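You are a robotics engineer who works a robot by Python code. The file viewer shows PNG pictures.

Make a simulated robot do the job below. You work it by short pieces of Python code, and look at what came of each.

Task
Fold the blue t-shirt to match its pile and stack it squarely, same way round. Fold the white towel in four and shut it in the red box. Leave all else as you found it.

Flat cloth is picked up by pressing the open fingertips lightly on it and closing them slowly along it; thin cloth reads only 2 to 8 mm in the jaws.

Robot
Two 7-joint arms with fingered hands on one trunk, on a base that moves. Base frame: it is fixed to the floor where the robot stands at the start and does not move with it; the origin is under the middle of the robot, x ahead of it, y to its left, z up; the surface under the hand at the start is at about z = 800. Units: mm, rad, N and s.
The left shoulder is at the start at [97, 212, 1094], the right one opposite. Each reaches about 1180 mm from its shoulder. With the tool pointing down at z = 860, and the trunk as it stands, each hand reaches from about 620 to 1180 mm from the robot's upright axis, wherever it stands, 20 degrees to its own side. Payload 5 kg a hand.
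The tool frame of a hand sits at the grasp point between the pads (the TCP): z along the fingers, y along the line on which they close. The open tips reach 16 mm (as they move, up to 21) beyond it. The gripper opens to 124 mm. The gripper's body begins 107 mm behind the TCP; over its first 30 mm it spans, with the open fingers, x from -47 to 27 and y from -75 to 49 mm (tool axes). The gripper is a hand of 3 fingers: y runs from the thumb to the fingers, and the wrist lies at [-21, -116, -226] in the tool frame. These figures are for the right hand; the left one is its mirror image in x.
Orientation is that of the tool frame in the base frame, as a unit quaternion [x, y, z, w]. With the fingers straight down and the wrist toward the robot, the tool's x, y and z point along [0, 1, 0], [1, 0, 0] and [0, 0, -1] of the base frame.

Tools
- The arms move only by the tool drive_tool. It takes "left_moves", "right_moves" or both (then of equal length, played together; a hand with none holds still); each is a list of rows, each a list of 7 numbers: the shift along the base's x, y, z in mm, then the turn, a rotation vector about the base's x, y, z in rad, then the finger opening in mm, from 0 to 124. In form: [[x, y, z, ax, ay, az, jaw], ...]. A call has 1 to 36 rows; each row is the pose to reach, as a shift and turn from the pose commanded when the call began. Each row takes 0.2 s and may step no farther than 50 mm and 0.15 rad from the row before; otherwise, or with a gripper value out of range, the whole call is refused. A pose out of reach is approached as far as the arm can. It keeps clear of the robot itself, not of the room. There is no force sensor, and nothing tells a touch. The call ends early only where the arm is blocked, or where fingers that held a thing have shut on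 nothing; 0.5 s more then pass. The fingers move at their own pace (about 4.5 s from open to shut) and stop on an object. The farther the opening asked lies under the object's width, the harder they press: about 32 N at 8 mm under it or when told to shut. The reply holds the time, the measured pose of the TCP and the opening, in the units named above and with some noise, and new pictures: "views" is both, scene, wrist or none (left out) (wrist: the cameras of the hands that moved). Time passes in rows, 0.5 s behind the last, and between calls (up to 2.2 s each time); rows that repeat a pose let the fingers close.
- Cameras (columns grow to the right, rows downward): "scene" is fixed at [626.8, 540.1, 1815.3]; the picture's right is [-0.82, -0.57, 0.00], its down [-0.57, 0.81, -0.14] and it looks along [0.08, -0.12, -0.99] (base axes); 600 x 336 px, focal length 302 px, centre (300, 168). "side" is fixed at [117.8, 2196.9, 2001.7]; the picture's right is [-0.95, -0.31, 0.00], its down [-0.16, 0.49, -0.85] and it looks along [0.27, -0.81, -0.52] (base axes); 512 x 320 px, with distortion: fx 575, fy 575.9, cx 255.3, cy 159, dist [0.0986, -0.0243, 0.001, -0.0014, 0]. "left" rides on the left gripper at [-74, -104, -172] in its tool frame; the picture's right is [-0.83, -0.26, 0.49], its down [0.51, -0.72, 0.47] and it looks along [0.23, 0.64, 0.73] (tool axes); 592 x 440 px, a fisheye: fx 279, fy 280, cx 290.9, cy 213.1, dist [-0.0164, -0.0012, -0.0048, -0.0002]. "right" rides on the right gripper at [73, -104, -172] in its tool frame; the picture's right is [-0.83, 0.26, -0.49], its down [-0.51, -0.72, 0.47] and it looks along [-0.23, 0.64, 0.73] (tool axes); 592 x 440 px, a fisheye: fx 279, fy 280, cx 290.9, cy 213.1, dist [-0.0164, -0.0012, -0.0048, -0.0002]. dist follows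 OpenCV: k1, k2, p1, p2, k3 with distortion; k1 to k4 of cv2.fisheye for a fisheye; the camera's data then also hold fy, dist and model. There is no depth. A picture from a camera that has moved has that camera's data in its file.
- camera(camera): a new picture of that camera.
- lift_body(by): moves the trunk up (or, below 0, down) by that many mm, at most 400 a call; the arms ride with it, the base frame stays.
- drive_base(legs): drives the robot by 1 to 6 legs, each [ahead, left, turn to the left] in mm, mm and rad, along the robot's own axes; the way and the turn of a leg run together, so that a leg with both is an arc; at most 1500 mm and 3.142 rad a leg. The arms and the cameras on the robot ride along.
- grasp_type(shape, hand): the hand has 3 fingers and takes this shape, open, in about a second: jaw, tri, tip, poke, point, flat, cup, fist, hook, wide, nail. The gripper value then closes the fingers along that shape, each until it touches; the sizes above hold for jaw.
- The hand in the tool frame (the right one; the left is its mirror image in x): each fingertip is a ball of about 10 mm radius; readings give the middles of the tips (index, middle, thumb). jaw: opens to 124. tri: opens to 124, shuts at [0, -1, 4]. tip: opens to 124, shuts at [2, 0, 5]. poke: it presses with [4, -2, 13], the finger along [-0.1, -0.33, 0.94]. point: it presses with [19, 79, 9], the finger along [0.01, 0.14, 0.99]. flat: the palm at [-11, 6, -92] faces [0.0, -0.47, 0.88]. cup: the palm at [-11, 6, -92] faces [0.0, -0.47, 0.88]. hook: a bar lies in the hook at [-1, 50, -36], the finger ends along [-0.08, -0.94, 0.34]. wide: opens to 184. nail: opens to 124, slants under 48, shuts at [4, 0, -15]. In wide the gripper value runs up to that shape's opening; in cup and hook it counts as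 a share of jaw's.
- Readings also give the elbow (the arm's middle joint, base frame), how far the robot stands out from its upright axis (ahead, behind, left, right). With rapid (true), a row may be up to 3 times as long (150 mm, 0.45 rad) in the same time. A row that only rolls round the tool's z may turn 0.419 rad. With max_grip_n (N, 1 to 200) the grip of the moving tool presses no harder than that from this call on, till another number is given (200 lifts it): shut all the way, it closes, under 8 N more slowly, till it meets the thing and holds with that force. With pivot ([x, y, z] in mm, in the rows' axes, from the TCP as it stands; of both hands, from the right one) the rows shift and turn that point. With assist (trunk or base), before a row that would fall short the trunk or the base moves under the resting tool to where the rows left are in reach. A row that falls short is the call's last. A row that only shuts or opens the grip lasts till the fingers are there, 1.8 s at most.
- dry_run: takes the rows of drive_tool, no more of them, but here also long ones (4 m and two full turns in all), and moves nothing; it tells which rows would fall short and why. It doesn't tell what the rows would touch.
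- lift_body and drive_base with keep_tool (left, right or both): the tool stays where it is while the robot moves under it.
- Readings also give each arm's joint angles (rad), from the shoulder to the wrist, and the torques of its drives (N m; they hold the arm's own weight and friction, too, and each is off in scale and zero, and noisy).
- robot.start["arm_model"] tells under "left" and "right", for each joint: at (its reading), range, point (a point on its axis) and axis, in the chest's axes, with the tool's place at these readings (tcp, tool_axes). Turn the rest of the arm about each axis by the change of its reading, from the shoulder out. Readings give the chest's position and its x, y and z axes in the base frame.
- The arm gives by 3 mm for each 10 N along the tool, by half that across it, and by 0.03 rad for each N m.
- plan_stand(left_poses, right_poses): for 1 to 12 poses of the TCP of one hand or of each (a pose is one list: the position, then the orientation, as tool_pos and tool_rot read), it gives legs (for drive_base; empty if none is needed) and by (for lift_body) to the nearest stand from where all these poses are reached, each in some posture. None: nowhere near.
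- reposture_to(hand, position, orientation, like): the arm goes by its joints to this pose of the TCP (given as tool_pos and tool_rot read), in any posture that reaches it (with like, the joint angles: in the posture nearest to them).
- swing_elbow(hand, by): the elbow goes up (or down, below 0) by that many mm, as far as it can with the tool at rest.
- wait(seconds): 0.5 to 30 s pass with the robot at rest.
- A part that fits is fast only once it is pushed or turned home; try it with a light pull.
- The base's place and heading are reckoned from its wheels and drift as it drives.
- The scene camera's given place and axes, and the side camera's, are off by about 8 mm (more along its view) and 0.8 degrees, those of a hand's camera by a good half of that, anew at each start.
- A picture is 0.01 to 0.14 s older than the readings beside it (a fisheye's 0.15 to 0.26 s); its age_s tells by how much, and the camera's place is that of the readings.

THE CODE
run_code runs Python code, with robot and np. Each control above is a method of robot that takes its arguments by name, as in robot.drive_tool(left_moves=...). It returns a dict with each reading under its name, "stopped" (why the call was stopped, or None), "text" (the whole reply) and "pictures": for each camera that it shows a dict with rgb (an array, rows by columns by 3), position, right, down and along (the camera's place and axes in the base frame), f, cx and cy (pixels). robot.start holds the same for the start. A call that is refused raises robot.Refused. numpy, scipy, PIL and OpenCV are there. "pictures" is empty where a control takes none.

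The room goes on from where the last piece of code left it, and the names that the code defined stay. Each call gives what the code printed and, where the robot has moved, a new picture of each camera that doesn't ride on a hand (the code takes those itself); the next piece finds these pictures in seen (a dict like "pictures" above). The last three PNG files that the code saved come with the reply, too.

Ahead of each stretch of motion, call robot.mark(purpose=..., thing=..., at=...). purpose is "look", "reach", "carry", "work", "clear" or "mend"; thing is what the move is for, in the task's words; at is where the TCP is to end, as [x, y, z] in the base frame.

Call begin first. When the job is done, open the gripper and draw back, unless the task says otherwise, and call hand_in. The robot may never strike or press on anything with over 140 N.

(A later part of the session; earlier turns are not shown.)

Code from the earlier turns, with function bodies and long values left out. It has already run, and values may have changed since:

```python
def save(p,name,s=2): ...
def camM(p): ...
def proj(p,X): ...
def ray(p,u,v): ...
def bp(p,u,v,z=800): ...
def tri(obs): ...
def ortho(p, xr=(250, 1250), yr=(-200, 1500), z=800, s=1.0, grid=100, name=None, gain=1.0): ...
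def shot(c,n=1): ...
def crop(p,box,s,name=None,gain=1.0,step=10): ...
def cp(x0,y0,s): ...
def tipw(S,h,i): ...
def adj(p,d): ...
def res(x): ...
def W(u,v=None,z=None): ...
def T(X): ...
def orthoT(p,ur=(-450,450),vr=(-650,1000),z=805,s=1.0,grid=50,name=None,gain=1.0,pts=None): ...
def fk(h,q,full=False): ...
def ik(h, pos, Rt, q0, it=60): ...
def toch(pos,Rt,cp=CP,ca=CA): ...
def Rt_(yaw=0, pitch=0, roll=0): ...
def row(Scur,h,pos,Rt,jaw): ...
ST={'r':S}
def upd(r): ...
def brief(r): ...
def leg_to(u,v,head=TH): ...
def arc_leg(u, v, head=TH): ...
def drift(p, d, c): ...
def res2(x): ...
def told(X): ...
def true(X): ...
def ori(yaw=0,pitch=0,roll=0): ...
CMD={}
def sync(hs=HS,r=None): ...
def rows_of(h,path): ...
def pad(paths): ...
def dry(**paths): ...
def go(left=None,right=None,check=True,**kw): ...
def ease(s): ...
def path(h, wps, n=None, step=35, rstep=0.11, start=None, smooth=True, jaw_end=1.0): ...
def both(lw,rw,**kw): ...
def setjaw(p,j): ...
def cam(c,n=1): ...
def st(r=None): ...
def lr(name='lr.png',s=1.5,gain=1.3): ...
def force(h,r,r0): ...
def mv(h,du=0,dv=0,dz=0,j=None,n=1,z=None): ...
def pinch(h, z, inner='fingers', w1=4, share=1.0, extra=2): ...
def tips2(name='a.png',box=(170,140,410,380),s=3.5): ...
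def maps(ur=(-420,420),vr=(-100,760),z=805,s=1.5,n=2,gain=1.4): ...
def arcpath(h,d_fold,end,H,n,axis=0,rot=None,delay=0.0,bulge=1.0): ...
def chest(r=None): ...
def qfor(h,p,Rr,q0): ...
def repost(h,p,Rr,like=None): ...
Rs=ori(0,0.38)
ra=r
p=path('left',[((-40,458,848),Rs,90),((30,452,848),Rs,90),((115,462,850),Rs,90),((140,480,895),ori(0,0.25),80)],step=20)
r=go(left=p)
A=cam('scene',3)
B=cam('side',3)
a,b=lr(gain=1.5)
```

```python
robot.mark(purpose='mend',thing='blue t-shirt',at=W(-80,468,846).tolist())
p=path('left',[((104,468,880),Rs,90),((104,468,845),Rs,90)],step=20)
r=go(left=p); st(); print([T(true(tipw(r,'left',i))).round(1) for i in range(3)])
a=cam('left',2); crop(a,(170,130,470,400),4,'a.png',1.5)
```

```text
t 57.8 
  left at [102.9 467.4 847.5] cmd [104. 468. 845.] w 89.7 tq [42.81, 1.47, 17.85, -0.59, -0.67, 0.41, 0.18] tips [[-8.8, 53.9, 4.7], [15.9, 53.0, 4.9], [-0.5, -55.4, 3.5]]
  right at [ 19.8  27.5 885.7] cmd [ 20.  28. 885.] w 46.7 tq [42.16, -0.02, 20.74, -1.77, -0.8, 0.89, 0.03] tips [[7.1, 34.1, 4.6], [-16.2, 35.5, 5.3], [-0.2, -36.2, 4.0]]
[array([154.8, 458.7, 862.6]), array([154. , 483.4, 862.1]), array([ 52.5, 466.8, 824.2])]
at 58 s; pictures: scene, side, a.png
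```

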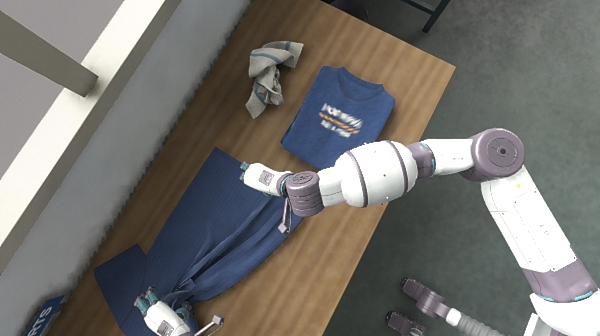

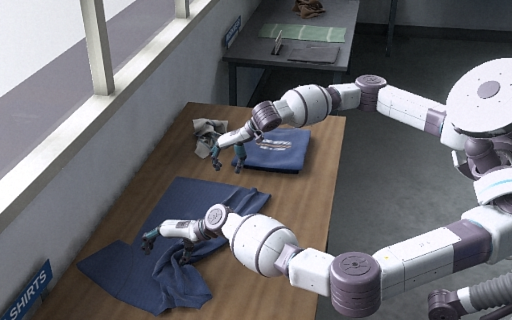

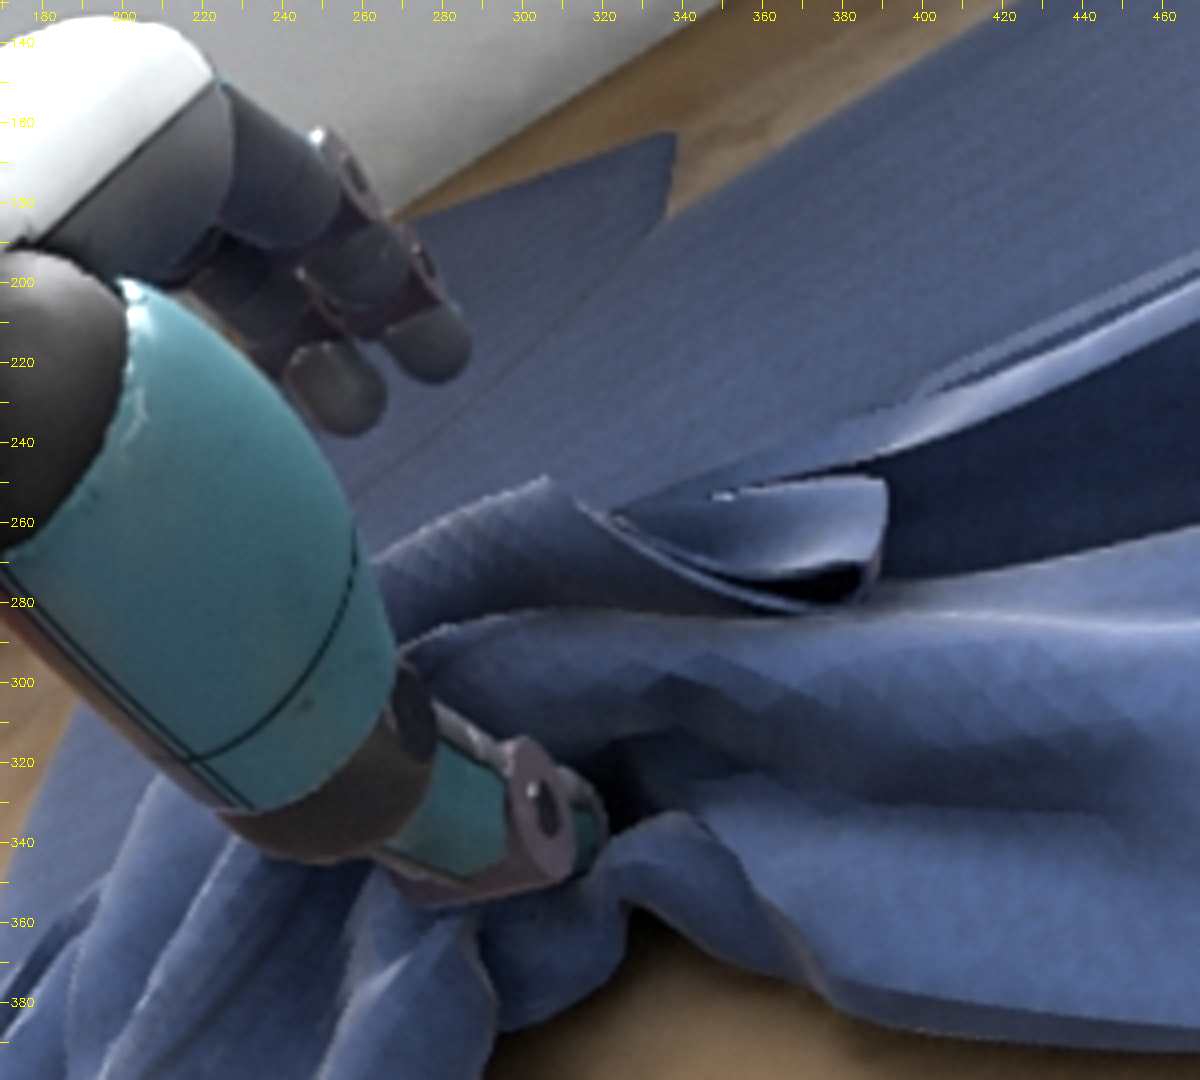

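```python
r=go(left=path('left',[((-80,468,844),Rs,90)],step=20)); st()
A,B=maps(ur=(-300,420),s=1.5,z=808)
a=cam('left',2); crop(a,(100,100,560,440),3,'a.png',1.5)
```

```text
t 60.7 
  left at [-80.6 468.1 845.7] cmd [-80. 468. 844.] w 88.5 tq [30.68, 2.09, 16.27, 0.46, -0.66, 0.22, 0.03] tips [[-8.8, 53.9, 4.7], [15.9, 53.0, 4.9], [-1.0, -55.2, 2.9]]
  right at [ 19.9  27.5 885.4] cmd [ 20.  28. 885.] w 46.7 tq [42.71, -0.79, 20.56, -1.56, -0.86, 0.71, 0.08] tips [[7.1, 34.1, 4.6], [-16.2, 35.5, 5.3], [-0.2, -36.2, 4.0]]
at 61 s; pictures: scene, side, m1.png, m2.png, a.png
```

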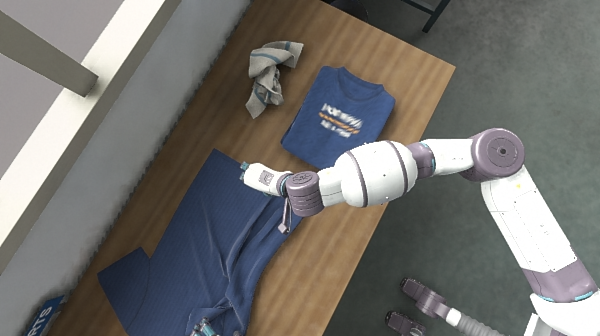

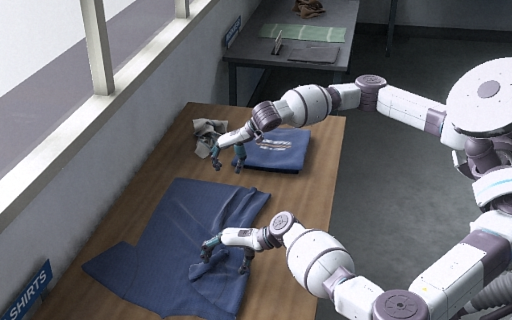

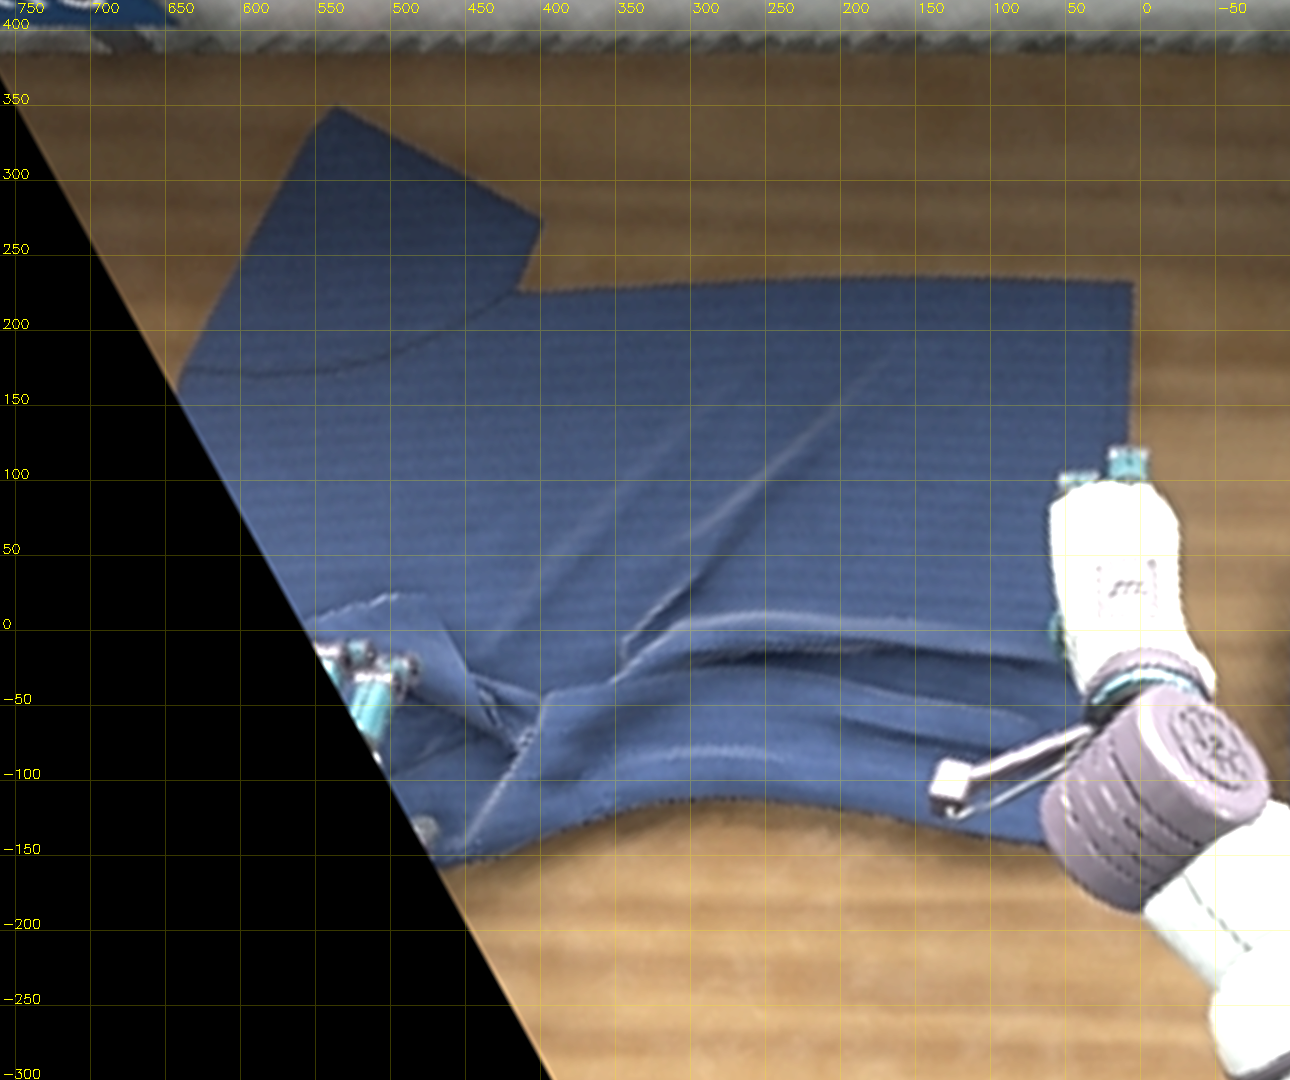

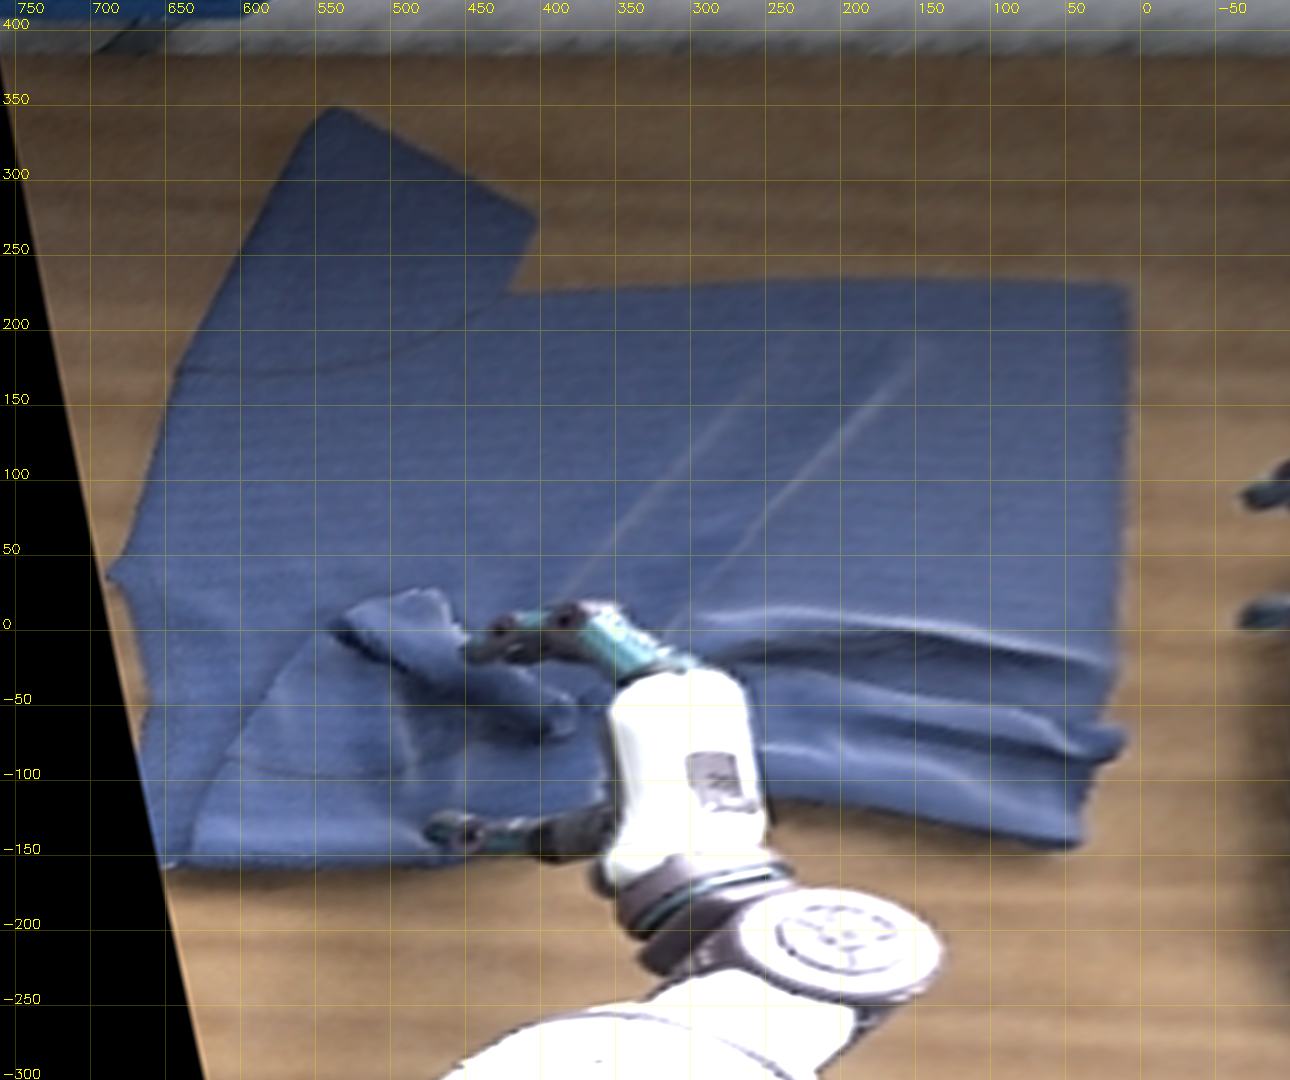

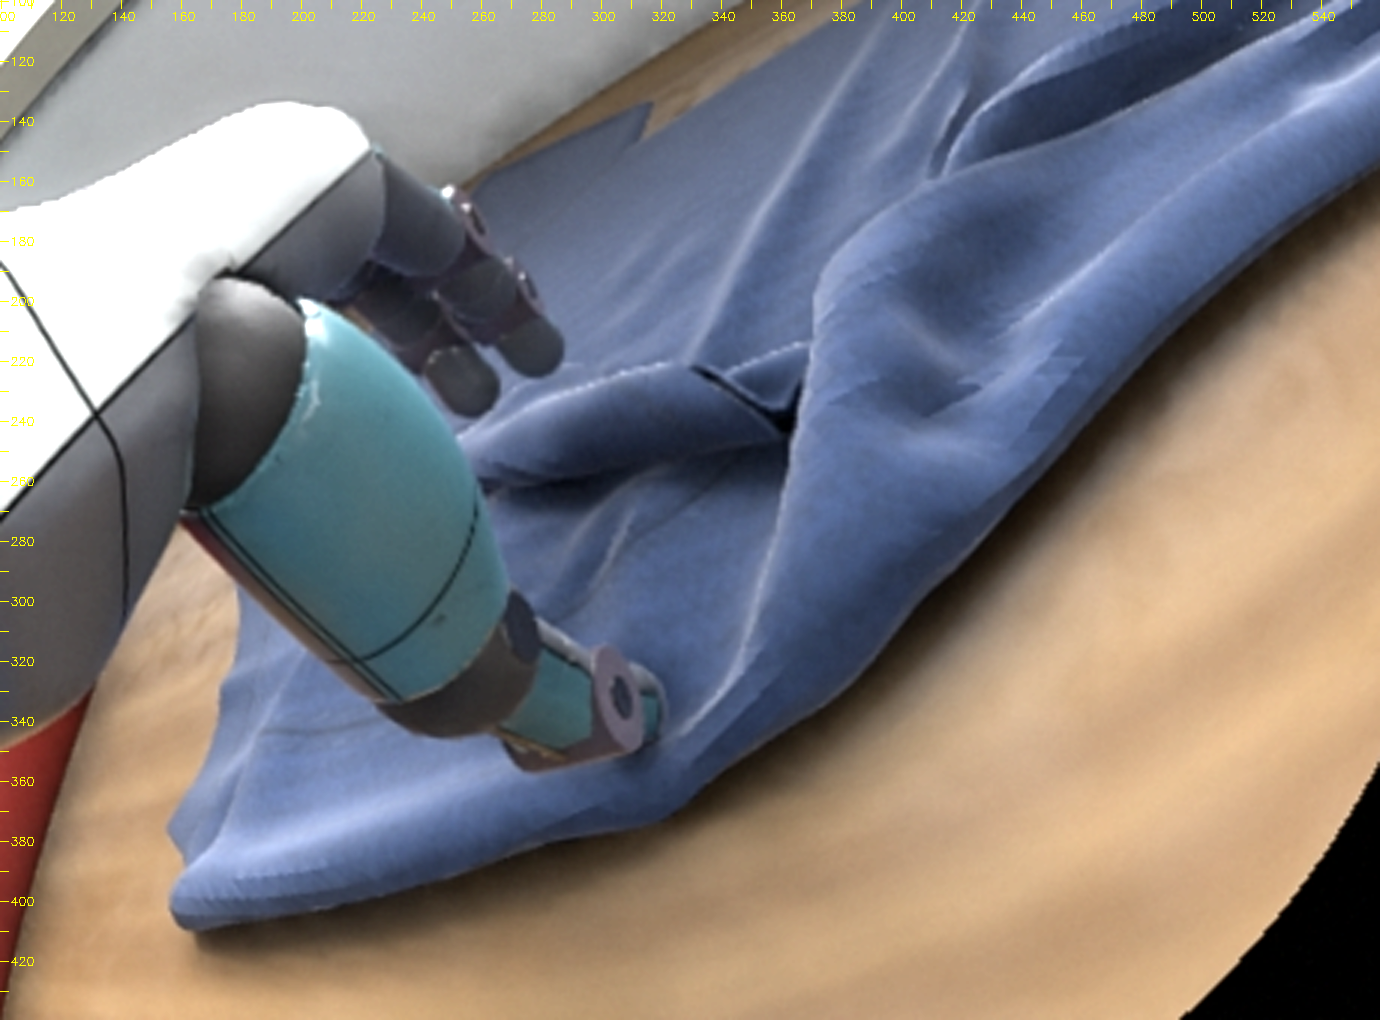

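```python
def touch(h,want=2.0,zmin=790,first=None,stepz=4):
    # go down till the arm gives by about want mm
    for i in range(8):
        r=ST['r']; d=T(true(r[h+'_tool_pos']))[2]-CMD[h][0][2]
        if d>=want-0.7 or CMD[h][0][2]<=zmin: break
        go(check=False,**{h:mv(h,dz=-(stepz if d<0.7 else max(want-d+0.5,1.5)))})
    r=ST['r']; print(h,'give',round(T(true(r[h+'_tool_pos']))[2]-CMD[h][0][2],1),'tips',[T(true(tipw(r,h,i))).round(1).tolist() for i in range(3)])
robot.mark(purpose='mend',thing='blue t-shirt',at=W(-76,10,842).tolist())
p=setjaw(path('right',[((-65,60,890),Rs,90),((-72,64,841),Rs,90)],n=9),90)
r=go(right=p); touch('right',zmin=830); st()
b=cam('right',2); crop(b,(100,150,420,420),4,'a.png',1.5)
```

```text
right give 2.0 tips [[-19.9, 72.7, 850.6], [-19.8, 48.4, 850.4], [-122.4, 64.9, 811.0]]
t 65.8 
  left at [-81.1 467.9 846. ] cmd [-80. 468. 844.] w 89.7 tq [31.33, 2.53, 18.74, 0.57, -0.96, 0.31, 0.2] tips [[-8.8, 53.9, 4.7], [15.9, 53.0, 4.9], [-0.4, -55.8, 4.1]]
  right at [-72.   64.5 835.6] cmd [-72.   64.  833.6] w 91.6 tq [31.65, 1.16, 17.39, -0.25, -0.72, 0.18, 0.06] tips [[8.4, 54.0, 4.9], [-15.9, 54.0, 5.2], [0.2, -55.9, 4.6]]
at 66 s; pictures: scene, side, a.png
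```

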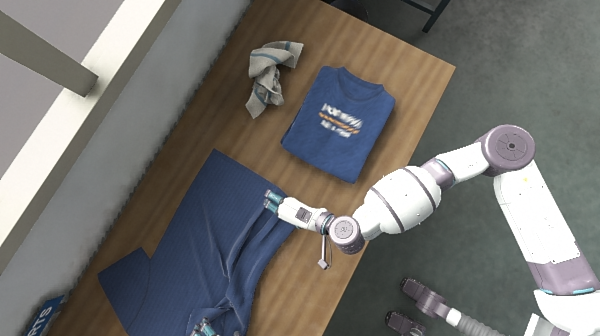

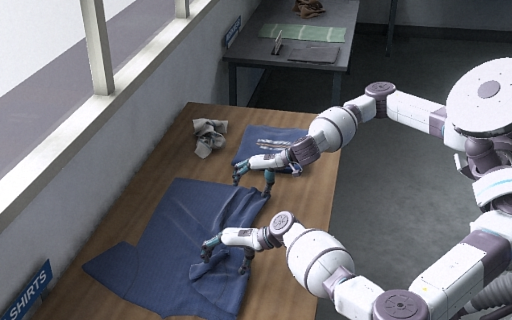

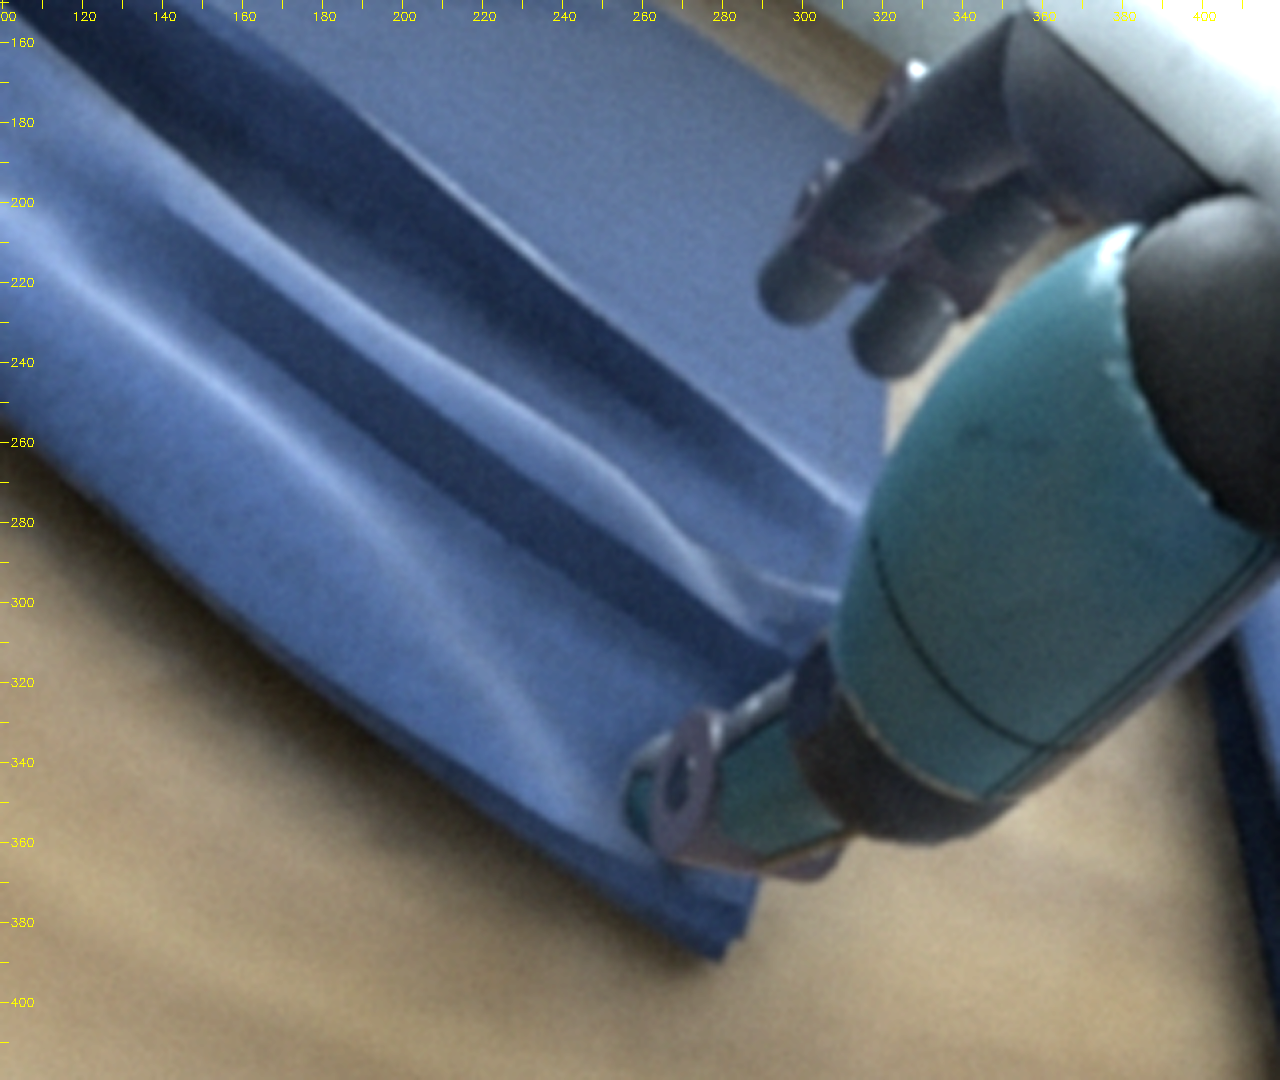

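```python
r=go(right=path('right',[((-84,20,833.2),Rs,90)],step=12)); st()
A,B=maps(ur=(-300,420),s=1.5,z=808); a,b=lr()
```

```text
t 67.2 
  left at [-81.2 467.7 846.5] cmd [-80. 468. 844.] w 94.2 tq [31.36, 2.76, 16.64, 0.72, -0.78, 0.02, -0.03] tips [[-8.8, 53.9, 4.7], [15.9, 53.0, 4.9], [-0.5, -56.3, 5.7]]
  right at [-84.3  21.  835.7] cmd [-84.   20.  833.2] w 89.3 tq [29.53, 2.76, 17.39, -0.51, -0.92, -0.19, -0.1] tips [[8.4, 54.0, 4.9], [-15.9, 54.0, 5.2], [0.5, -55.8, 2.7]]
at 67 s; pictures: scene, side, m1.png, m2.png, lr.png
```

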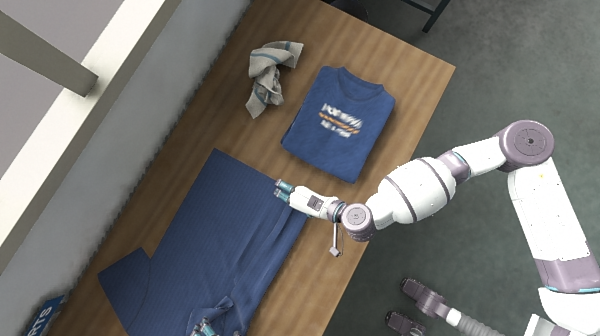

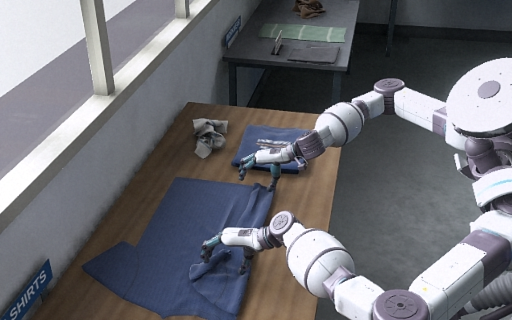

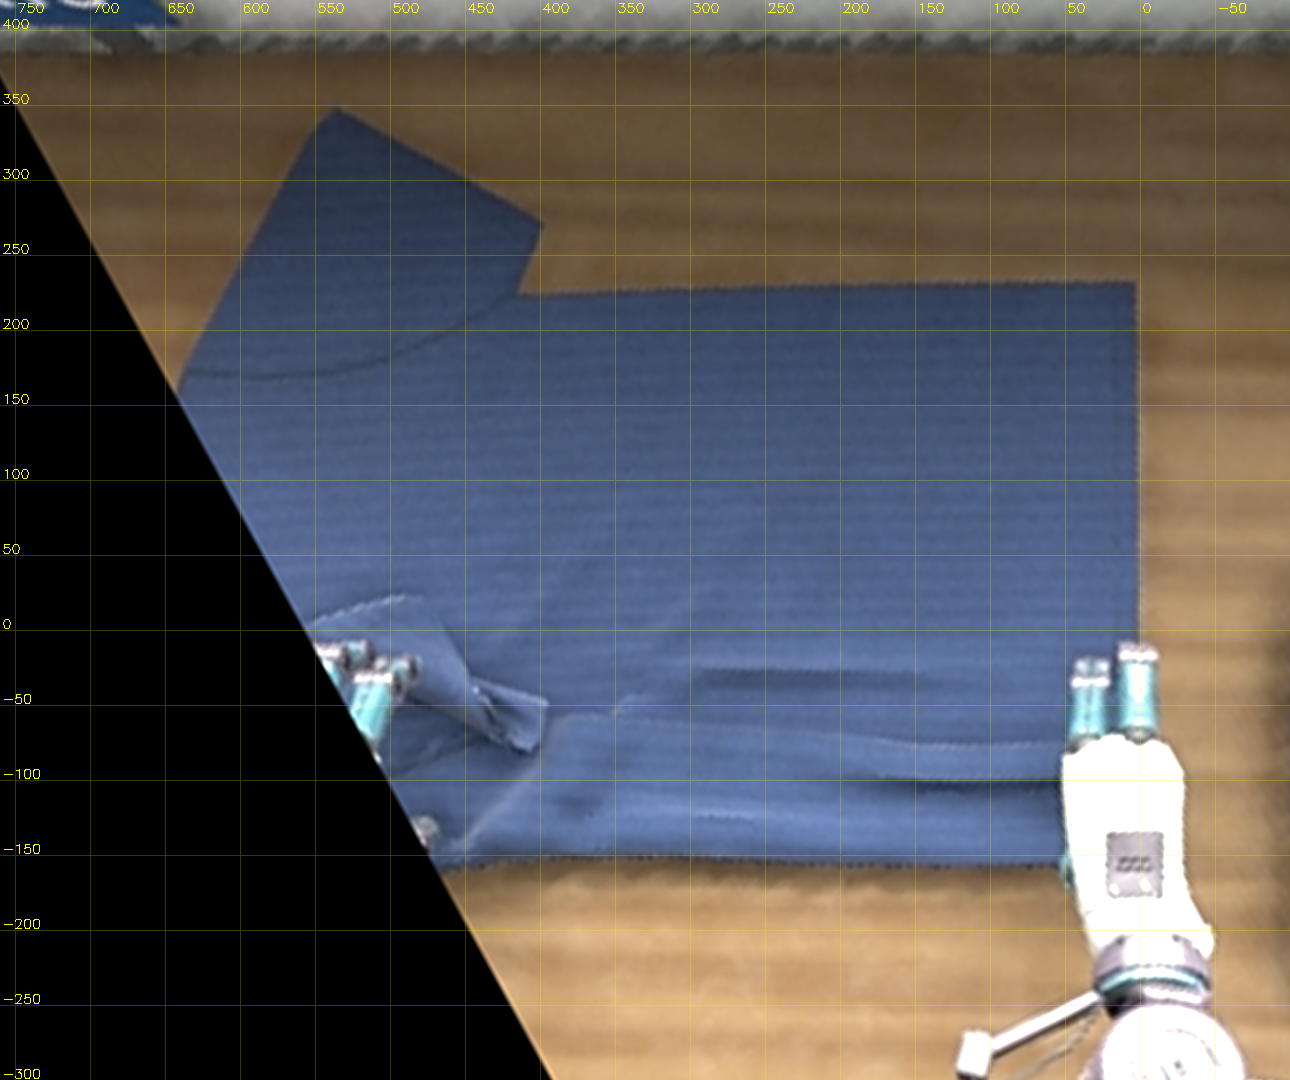

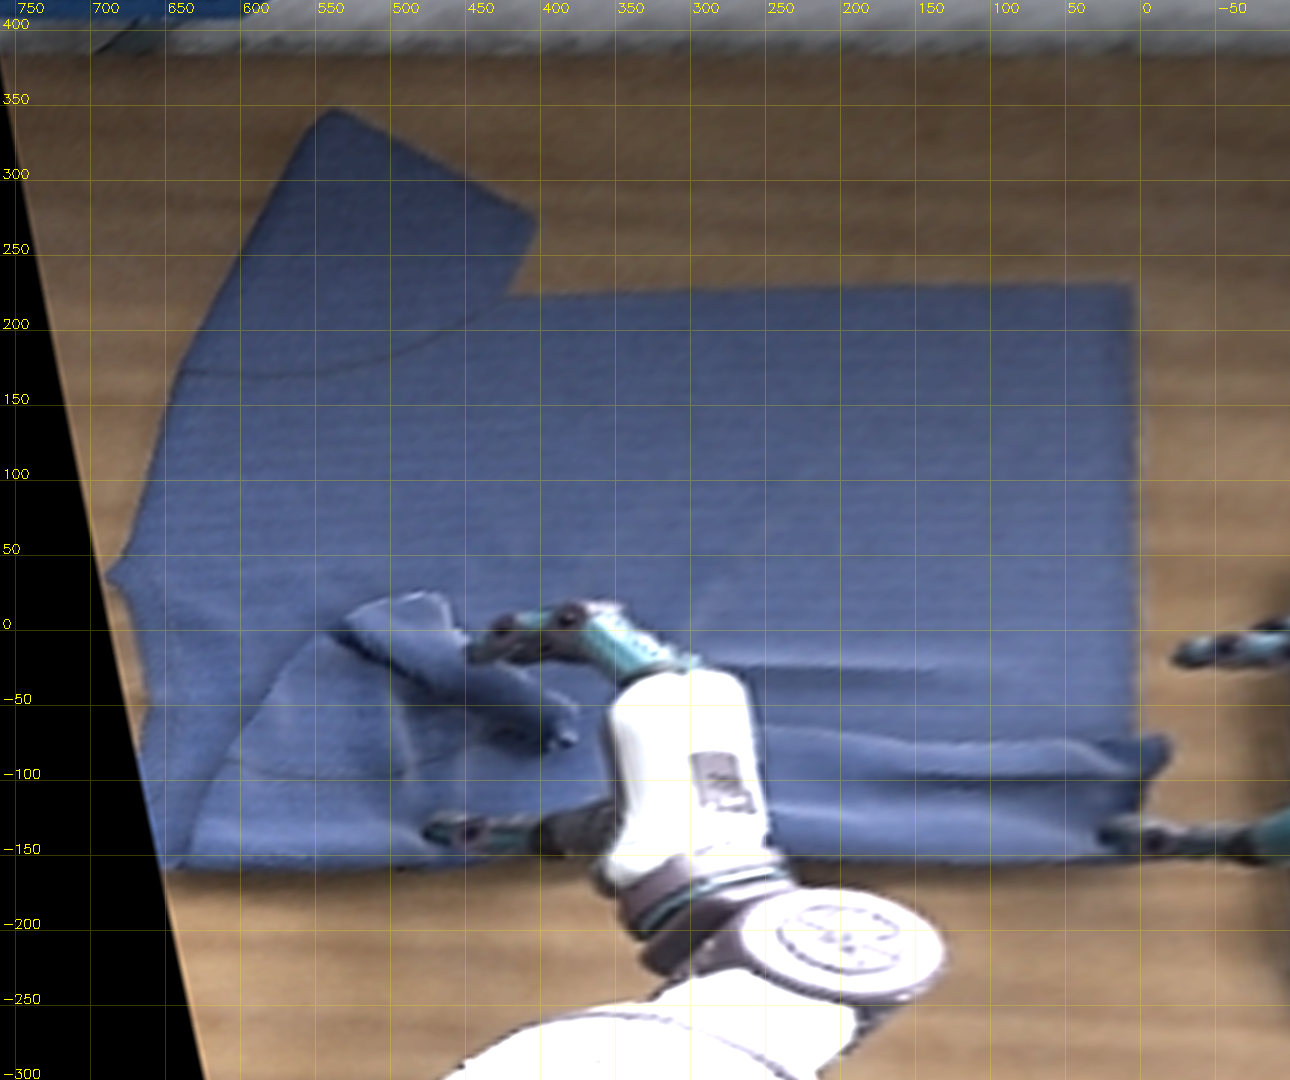

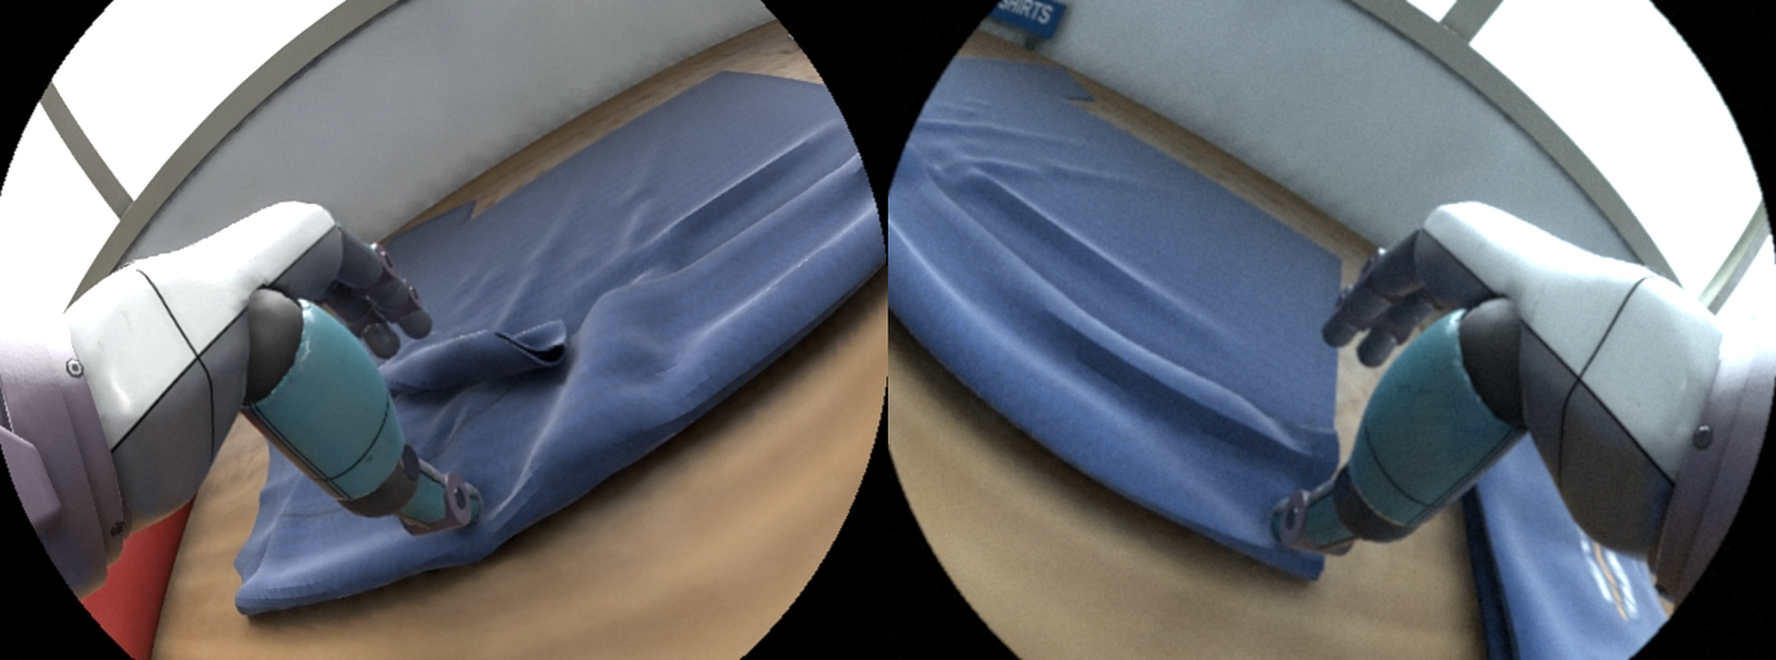

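```python
A=cam('scene',4);B=cam('side',4);a=cam('left',3)
crop(a,(240,200,400,290),8,'a.png',1.7)
crop(A,(175,285,255,336),14,'b.png',1.9)
crop(B,(175,240,255,300),14,'c.png',1.7)
```

```text
at 67 s; pictures: a.png, b.png, c.png
```

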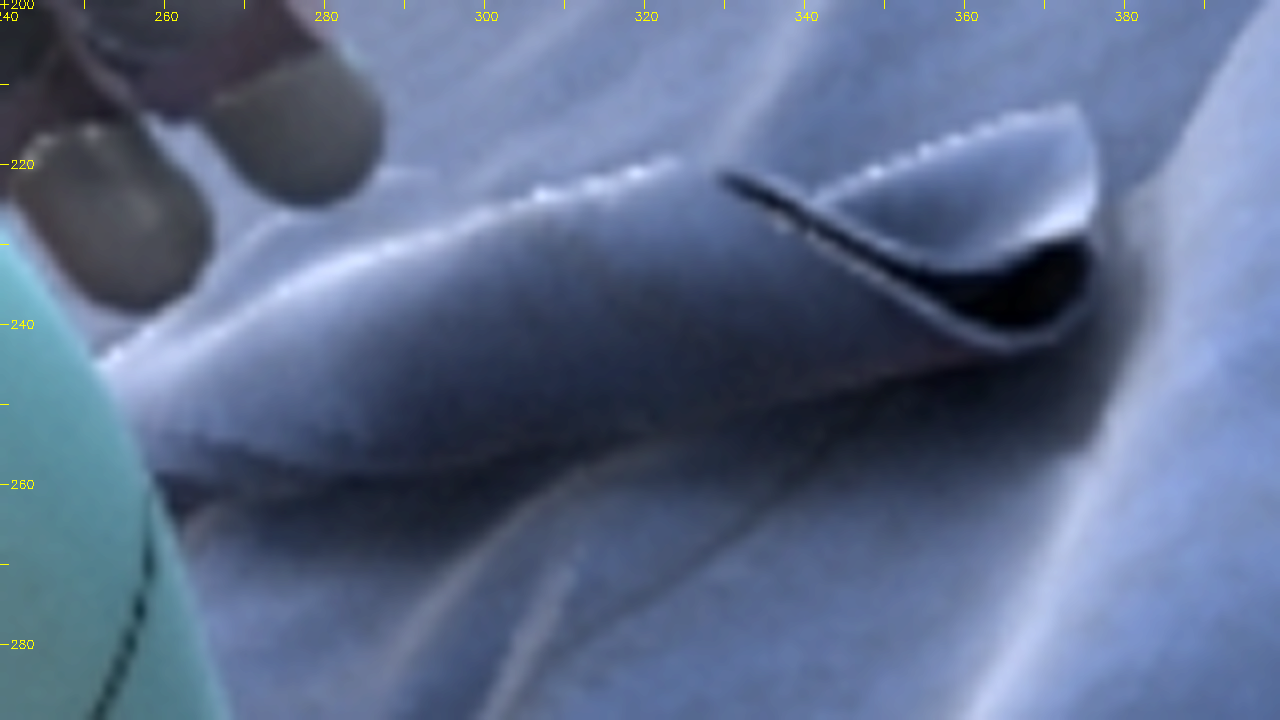

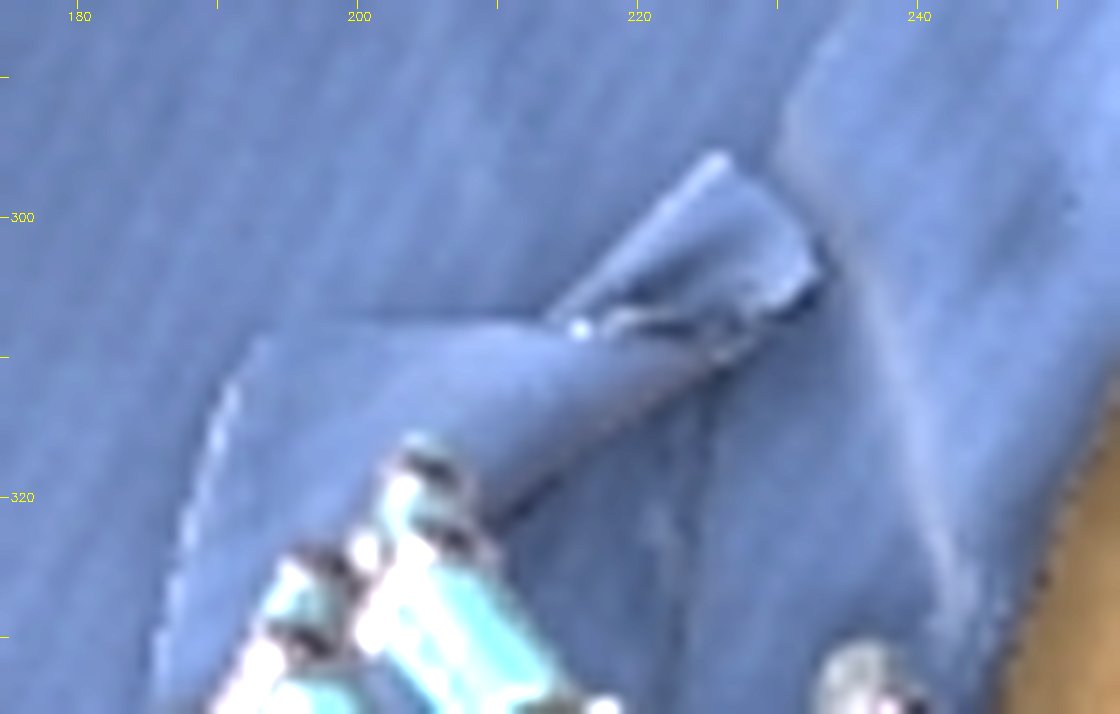

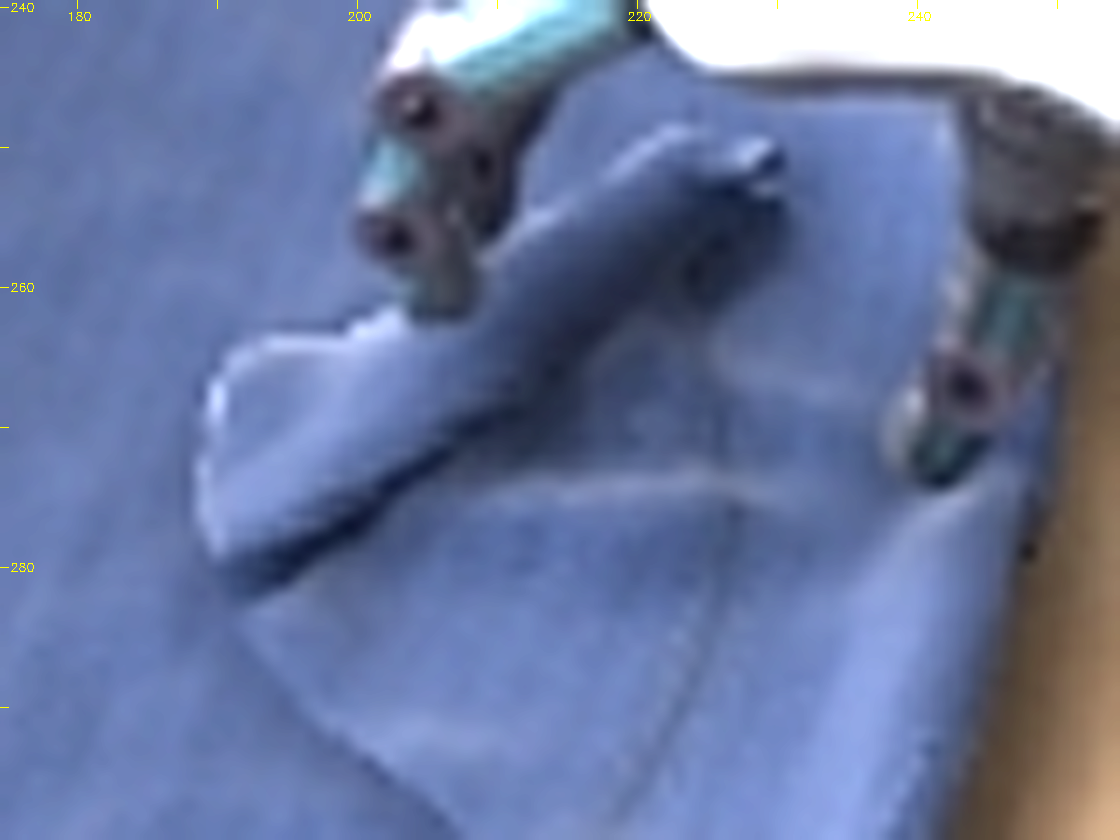

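```python
pl=both([((-78,470,872),Rs,90),((-35,478,868),Rs,90),((-12,474,859),Rs,90),((55,470,859),Rs,90),((85,478,885),Rs,90),((110,490,905),ori(0,0.2),90)],
        [((-82,20,870),Rs,90),((-20,24,895),ori(0,0.2),70),((40,28,895),ori(0,0.05),60)],step=18)
robot.mark(purpose='mend',thing='blue t-shirt',at=W(110,490,905).tolist())
r=go(**pl); st()
A,B=maps(ur=(-300,420),s=1.5,z=806); crop(B,(160,225,265,320),10,'c.png',1.7)
```

```text
t 71.8 
  left at [109.9 490.  905.7] cmd [110. 490. 905.] w 90.4 tq [46.11, -0.37, 19.13, -1.45, -0.76, 1.24, 0.31] tips [[-8.8, 53.9, 4.7], [15.9, 53.0, 4.9], [0.6, -55.8, 4.6]]
  right at [ 41.1  27.9 894.1] cmd [ 40.  28. 895.] w 59.7 tq [43.72, -0.19, 20.46, -2.11, -0.57, 0.93, 0.02] tips [[7.9, 40.0, 5.3], [-16.1, 40.5, 4.8], [0.3, -40.9, 3.6]]
at 72 s; pictures: scene, side, m1.png, m2.png, c.png
```

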